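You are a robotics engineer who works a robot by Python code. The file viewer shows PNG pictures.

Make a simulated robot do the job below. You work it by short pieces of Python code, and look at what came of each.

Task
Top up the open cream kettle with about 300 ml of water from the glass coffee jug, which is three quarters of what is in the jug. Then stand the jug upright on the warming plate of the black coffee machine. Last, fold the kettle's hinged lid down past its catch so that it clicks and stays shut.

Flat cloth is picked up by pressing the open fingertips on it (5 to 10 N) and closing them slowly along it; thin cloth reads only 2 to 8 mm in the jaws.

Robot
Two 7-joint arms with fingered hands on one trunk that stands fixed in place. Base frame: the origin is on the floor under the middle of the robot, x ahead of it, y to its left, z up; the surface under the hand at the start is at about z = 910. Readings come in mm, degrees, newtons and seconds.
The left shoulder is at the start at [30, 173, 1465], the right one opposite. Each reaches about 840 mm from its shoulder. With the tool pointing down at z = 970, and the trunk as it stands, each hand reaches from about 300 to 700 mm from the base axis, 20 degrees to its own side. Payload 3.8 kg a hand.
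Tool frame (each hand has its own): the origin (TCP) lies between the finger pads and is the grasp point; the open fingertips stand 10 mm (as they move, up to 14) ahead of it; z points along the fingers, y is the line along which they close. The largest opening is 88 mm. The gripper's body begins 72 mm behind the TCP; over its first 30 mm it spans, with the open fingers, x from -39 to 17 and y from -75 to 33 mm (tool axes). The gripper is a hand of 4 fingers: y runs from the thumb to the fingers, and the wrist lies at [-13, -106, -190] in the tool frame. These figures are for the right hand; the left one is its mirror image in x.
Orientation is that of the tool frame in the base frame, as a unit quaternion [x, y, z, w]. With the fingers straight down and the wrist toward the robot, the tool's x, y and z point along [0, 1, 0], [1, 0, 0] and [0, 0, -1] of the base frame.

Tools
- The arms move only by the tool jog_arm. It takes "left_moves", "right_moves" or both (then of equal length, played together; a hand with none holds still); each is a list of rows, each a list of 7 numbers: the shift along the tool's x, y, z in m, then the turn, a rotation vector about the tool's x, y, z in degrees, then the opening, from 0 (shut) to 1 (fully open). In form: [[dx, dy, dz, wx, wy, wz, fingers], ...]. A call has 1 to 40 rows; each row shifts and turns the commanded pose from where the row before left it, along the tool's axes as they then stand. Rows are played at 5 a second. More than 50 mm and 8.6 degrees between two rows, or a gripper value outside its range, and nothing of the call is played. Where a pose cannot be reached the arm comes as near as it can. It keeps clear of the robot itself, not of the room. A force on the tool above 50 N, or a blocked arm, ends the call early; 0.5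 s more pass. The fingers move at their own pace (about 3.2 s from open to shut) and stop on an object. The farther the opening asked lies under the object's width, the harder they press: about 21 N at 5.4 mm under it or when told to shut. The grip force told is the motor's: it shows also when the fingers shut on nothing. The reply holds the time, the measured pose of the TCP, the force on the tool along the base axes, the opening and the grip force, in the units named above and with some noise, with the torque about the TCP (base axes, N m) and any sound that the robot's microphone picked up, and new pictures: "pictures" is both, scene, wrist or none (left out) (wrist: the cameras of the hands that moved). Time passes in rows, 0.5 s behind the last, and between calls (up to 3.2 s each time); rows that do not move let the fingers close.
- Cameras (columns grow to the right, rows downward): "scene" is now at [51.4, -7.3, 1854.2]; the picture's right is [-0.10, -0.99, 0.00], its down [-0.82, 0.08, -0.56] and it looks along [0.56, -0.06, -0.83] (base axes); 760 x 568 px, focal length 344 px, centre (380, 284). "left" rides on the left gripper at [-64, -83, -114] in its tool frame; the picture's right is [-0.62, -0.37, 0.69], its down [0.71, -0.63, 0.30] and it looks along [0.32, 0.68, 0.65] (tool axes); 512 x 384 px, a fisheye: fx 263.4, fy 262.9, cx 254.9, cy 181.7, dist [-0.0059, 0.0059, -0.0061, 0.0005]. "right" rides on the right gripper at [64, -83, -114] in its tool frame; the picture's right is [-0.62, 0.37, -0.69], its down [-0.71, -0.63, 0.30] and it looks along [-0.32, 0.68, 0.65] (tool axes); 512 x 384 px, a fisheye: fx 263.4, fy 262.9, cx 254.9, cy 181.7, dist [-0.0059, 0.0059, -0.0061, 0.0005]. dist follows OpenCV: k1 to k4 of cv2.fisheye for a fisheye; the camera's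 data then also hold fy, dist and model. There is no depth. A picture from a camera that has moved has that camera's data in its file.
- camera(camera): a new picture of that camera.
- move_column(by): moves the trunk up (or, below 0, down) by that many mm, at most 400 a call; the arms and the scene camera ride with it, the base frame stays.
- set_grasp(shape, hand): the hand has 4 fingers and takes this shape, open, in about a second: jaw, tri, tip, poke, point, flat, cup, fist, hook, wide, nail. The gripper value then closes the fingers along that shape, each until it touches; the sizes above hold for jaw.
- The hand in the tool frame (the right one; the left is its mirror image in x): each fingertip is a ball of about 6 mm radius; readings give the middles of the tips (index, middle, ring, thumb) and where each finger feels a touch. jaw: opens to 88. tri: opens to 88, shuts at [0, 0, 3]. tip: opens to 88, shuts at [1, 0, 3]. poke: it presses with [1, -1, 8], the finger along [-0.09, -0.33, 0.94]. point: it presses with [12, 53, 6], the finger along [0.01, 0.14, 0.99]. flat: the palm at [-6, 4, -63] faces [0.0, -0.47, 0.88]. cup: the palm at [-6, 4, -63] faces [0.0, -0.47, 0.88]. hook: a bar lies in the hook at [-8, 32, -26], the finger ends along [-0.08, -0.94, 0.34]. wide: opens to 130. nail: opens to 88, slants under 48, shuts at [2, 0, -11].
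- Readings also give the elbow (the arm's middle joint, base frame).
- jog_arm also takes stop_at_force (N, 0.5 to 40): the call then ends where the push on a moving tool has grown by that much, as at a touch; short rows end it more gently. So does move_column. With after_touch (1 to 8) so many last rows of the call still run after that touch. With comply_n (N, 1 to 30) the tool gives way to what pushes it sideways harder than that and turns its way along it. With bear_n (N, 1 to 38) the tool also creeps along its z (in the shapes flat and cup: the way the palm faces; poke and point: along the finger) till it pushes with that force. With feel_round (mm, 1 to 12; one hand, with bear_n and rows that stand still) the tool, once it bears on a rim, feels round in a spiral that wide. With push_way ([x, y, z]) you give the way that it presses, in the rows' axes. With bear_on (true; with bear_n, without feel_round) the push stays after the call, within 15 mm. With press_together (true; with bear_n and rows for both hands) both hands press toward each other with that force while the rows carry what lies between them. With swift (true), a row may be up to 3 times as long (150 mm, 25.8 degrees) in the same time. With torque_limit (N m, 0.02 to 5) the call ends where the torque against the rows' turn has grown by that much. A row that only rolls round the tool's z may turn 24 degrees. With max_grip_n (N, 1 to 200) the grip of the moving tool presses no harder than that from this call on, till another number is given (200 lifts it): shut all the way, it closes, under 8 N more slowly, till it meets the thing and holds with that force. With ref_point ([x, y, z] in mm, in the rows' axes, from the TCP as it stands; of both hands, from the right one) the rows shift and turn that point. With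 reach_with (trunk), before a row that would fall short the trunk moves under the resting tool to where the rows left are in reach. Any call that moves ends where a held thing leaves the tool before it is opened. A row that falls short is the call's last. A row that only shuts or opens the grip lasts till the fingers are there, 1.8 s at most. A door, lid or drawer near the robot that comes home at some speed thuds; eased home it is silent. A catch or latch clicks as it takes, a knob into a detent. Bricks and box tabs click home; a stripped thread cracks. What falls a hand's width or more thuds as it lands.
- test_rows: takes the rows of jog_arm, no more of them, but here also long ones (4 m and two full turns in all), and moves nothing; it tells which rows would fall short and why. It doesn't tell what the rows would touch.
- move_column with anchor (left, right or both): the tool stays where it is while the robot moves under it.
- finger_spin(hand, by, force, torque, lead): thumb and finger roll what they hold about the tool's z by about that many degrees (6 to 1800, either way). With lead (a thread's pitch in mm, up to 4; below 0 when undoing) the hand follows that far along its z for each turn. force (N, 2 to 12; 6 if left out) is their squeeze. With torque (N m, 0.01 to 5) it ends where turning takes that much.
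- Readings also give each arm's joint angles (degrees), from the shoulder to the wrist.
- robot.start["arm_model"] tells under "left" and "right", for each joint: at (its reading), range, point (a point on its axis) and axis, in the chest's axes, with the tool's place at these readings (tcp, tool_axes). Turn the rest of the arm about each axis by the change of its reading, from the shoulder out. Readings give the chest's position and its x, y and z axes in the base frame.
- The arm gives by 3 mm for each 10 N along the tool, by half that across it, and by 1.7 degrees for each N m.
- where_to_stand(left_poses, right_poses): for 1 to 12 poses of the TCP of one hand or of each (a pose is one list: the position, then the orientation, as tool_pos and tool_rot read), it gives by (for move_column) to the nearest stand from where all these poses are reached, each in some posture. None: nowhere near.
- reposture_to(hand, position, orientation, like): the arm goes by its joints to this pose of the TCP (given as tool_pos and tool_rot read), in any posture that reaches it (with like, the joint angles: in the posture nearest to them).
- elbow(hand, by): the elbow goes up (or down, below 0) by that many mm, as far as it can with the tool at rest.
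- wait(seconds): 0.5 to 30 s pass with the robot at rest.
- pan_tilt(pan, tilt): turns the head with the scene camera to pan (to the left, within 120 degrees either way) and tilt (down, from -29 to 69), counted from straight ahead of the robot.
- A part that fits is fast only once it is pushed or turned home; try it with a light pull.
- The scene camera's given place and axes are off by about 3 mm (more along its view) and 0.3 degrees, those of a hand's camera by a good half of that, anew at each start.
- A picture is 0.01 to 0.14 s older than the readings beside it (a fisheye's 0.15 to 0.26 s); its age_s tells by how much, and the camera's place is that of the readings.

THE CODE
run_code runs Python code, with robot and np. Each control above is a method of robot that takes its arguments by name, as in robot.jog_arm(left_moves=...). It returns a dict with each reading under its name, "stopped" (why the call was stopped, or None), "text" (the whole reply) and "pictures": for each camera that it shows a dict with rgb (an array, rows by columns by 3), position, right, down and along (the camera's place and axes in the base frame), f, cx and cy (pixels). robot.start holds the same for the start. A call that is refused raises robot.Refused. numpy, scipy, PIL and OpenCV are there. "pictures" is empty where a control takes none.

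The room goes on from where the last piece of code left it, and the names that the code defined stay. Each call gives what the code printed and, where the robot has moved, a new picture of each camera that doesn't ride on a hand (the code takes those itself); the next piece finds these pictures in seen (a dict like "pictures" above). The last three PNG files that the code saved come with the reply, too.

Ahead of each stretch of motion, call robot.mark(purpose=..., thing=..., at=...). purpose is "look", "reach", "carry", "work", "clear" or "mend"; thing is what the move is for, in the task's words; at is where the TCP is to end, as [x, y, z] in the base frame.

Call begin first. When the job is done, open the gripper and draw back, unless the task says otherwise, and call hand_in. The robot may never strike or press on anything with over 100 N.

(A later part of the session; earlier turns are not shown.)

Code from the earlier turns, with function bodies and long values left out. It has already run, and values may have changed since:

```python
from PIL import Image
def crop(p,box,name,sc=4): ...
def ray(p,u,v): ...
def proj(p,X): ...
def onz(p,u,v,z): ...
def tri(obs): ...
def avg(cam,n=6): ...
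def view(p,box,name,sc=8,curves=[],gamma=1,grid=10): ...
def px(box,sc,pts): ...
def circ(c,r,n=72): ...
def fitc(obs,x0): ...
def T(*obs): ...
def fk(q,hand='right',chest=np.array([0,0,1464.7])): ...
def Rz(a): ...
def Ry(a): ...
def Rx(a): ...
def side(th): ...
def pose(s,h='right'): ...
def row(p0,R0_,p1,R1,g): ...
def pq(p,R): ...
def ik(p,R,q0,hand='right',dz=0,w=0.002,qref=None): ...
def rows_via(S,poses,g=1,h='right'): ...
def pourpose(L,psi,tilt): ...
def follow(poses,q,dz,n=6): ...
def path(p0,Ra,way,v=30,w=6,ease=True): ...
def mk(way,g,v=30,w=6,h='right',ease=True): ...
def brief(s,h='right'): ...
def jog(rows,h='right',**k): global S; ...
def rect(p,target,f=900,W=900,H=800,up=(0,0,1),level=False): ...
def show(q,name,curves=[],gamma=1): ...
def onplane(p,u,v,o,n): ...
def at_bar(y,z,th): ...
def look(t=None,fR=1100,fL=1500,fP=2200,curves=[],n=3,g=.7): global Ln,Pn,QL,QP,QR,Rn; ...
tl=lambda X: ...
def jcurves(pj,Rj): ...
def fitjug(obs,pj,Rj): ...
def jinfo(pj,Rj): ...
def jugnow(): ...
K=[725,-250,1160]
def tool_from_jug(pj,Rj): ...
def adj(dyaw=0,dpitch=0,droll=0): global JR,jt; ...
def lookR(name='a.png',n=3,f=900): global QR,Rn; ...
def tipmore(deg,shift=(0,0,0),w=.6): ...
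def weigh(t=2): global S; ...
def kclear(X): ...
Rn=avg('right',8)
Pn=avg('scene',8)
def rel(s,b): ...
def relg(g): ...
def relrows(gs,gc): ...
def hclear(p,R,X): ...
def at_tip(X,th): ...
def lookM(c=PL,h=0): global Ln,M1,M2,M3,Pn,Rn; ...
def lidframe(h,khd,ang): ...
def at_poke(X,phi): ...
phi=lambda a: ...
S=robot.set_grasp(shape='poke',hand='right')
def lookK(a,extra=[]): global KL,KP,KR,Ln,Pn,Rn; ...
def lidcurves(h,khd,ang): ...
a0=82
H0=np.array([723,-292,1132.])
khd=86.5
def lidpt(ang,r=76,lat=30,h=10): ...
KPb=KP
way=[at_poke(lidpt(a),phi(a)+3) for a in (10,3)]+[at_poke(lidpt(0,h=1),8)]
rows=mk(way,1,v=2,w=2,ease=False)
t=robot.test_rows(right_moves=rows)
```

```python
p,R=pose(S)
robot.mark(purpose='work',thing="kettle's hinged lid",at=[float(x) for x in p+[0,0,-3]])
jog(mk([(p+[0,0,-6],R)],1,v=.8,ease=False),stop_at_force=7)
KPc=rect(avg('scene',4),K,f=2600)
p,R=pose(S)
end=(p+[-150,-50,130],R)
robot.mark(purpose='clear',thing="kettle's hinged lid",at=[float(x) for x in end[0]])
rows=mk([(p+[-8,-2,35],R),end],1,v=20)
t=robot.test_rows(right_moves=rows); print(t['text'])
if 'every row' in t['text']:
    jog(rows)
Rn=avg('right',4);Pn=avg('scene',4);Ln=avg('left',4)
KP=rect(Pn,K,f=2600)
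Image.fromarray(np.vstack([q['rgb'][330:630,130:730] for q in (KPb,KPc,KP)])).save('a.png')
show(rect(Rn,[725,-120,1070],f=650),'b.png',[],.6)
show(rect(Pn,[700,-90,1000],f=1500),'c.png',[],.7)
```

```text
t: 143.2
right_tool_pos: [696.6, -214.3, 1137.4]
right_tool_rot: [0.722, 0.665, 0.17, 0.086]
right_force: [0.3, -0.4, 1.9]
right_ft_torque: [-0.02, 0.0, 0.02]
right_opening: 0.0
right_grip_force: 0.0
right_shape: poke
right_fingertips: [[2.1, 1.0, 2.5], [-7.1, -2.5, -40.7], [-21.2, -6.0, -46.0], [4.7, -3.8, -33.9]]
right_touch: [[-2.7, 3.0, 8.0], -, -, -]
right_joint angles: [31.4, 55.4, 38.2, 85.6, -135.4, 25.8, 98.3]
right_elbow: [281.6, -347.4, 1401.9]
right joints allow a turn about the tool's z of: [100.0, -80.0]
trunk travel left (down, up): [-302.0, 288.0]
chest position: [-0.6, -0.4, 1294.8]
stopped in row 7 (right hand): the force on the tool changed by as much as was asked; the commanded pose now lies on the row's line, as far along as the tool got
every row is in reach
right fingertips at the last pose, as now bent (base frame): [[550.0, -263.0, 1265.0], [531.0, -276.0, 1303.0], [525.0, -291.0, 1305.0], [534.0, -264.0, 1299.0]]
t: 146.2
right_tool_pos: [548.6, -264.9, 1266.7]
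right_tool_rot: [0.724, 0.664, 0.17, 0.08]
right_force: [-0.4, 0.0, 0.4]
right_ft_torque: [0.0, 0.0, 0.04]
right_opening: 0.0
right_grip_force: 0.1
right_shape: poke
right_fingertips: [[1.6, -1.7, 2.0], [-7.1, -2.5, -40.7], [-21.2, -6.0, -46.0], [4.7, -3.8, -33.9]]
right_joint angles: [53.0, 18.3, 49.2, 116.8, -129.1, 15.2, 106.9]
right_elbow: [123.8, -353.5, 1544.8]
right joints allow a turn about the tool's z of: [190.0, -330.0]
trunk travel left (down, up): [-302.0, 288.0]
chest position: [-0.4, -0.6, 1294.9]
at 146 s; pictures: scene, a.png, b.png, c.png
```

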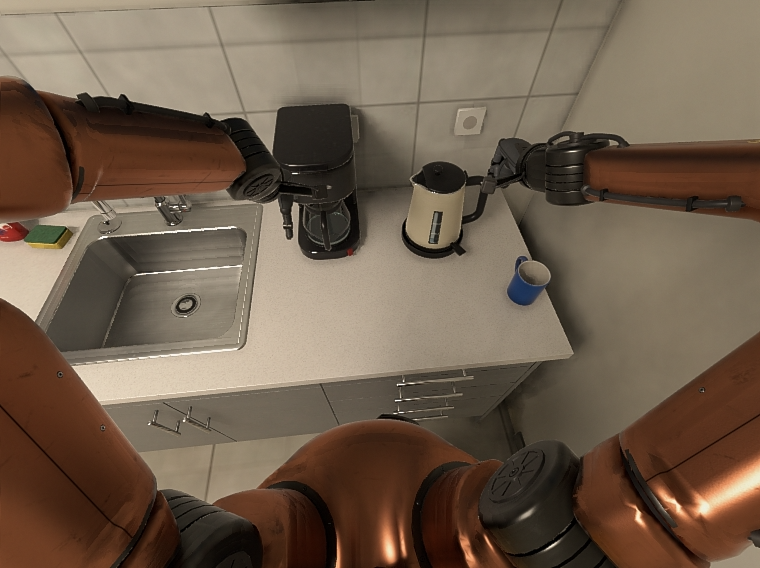

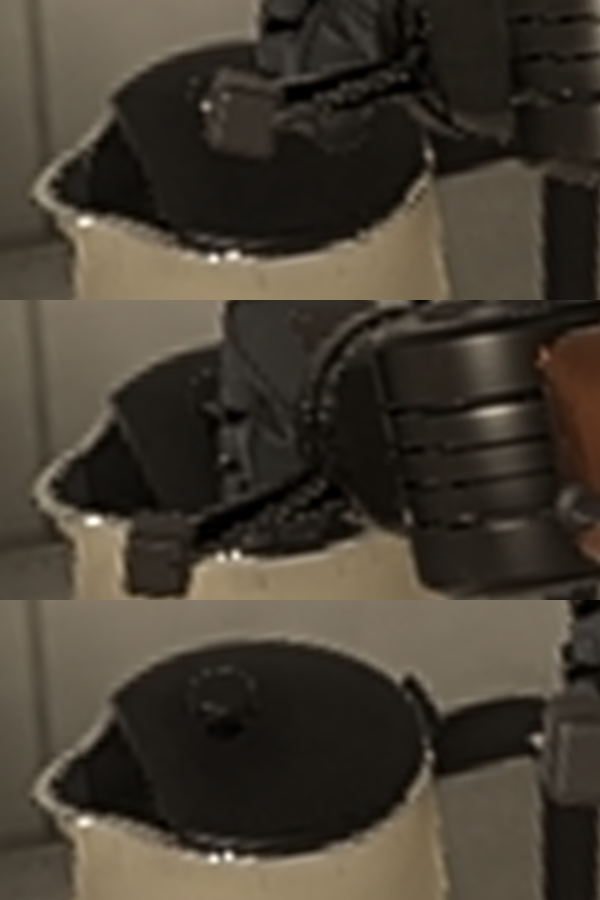

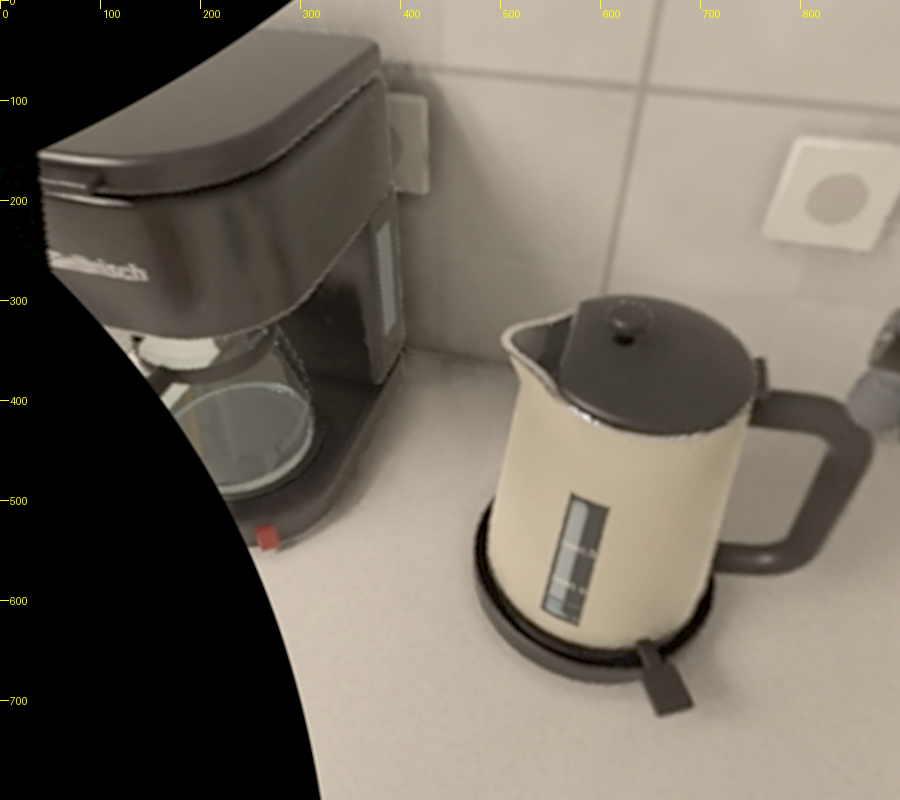

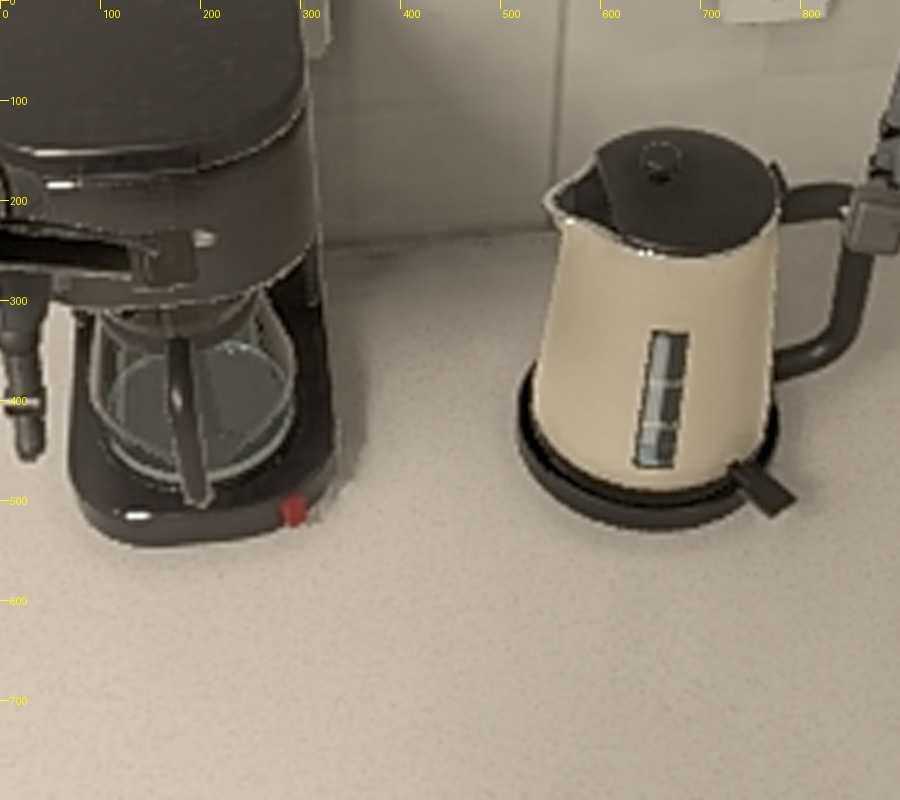

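```python
robot.mark(purpose='clear',thing="kettle's hinged lid",at=[float(x) for x in pose(S)[0]])
S=robot.set_grasp(shape='jaw',hand='right'); brief(S)
```

```text
t: 147.1
right_tool_pos: [549.1, -265.3, 1266.3]
right_tool_rot: [0.724, 0.664, 0.17, 0.079]
right_force: [0.2, 0.9, -0.8]
right_ft_torque: [0.01, 0.03, -0.02]
right_opening: 80.1
right_grip_force: 0.0
right_shape: jaw
right_fingertips: [[4.0, 44.4, 4.0], [-8.9, 43.5, 4.3], [-22.6, 41.9, 1.7], [0.0, -48.1, 2.1]]
right_joint angles: [52.9, 18.4, 49.1, 116.7, -129.0, 15.1, 106.7]
right_elbow: [123.8, -353.5, 1544.8]
trunk travel left (down, up): [-302.0, 288.0]
chest position: [-0.3, -0.6, 1294.9]
at 147 s; pictures: scene
```

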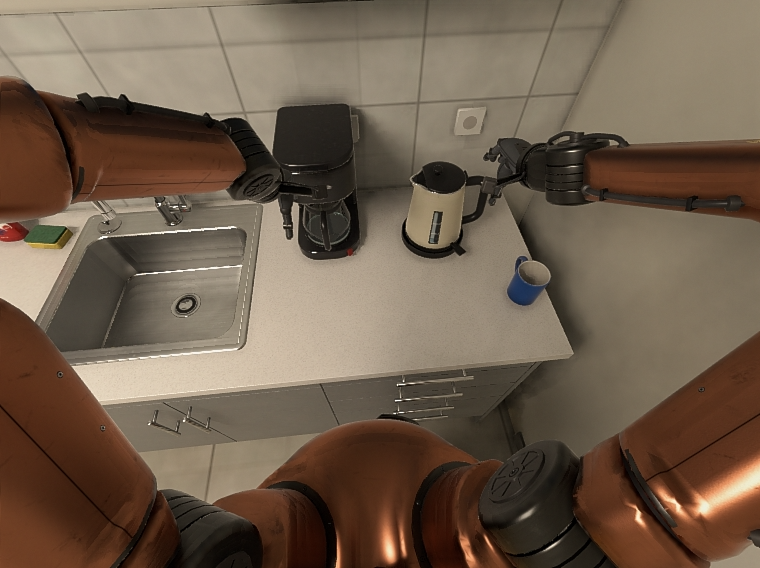

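Request:
hand_in()

```text
Handed in.
```

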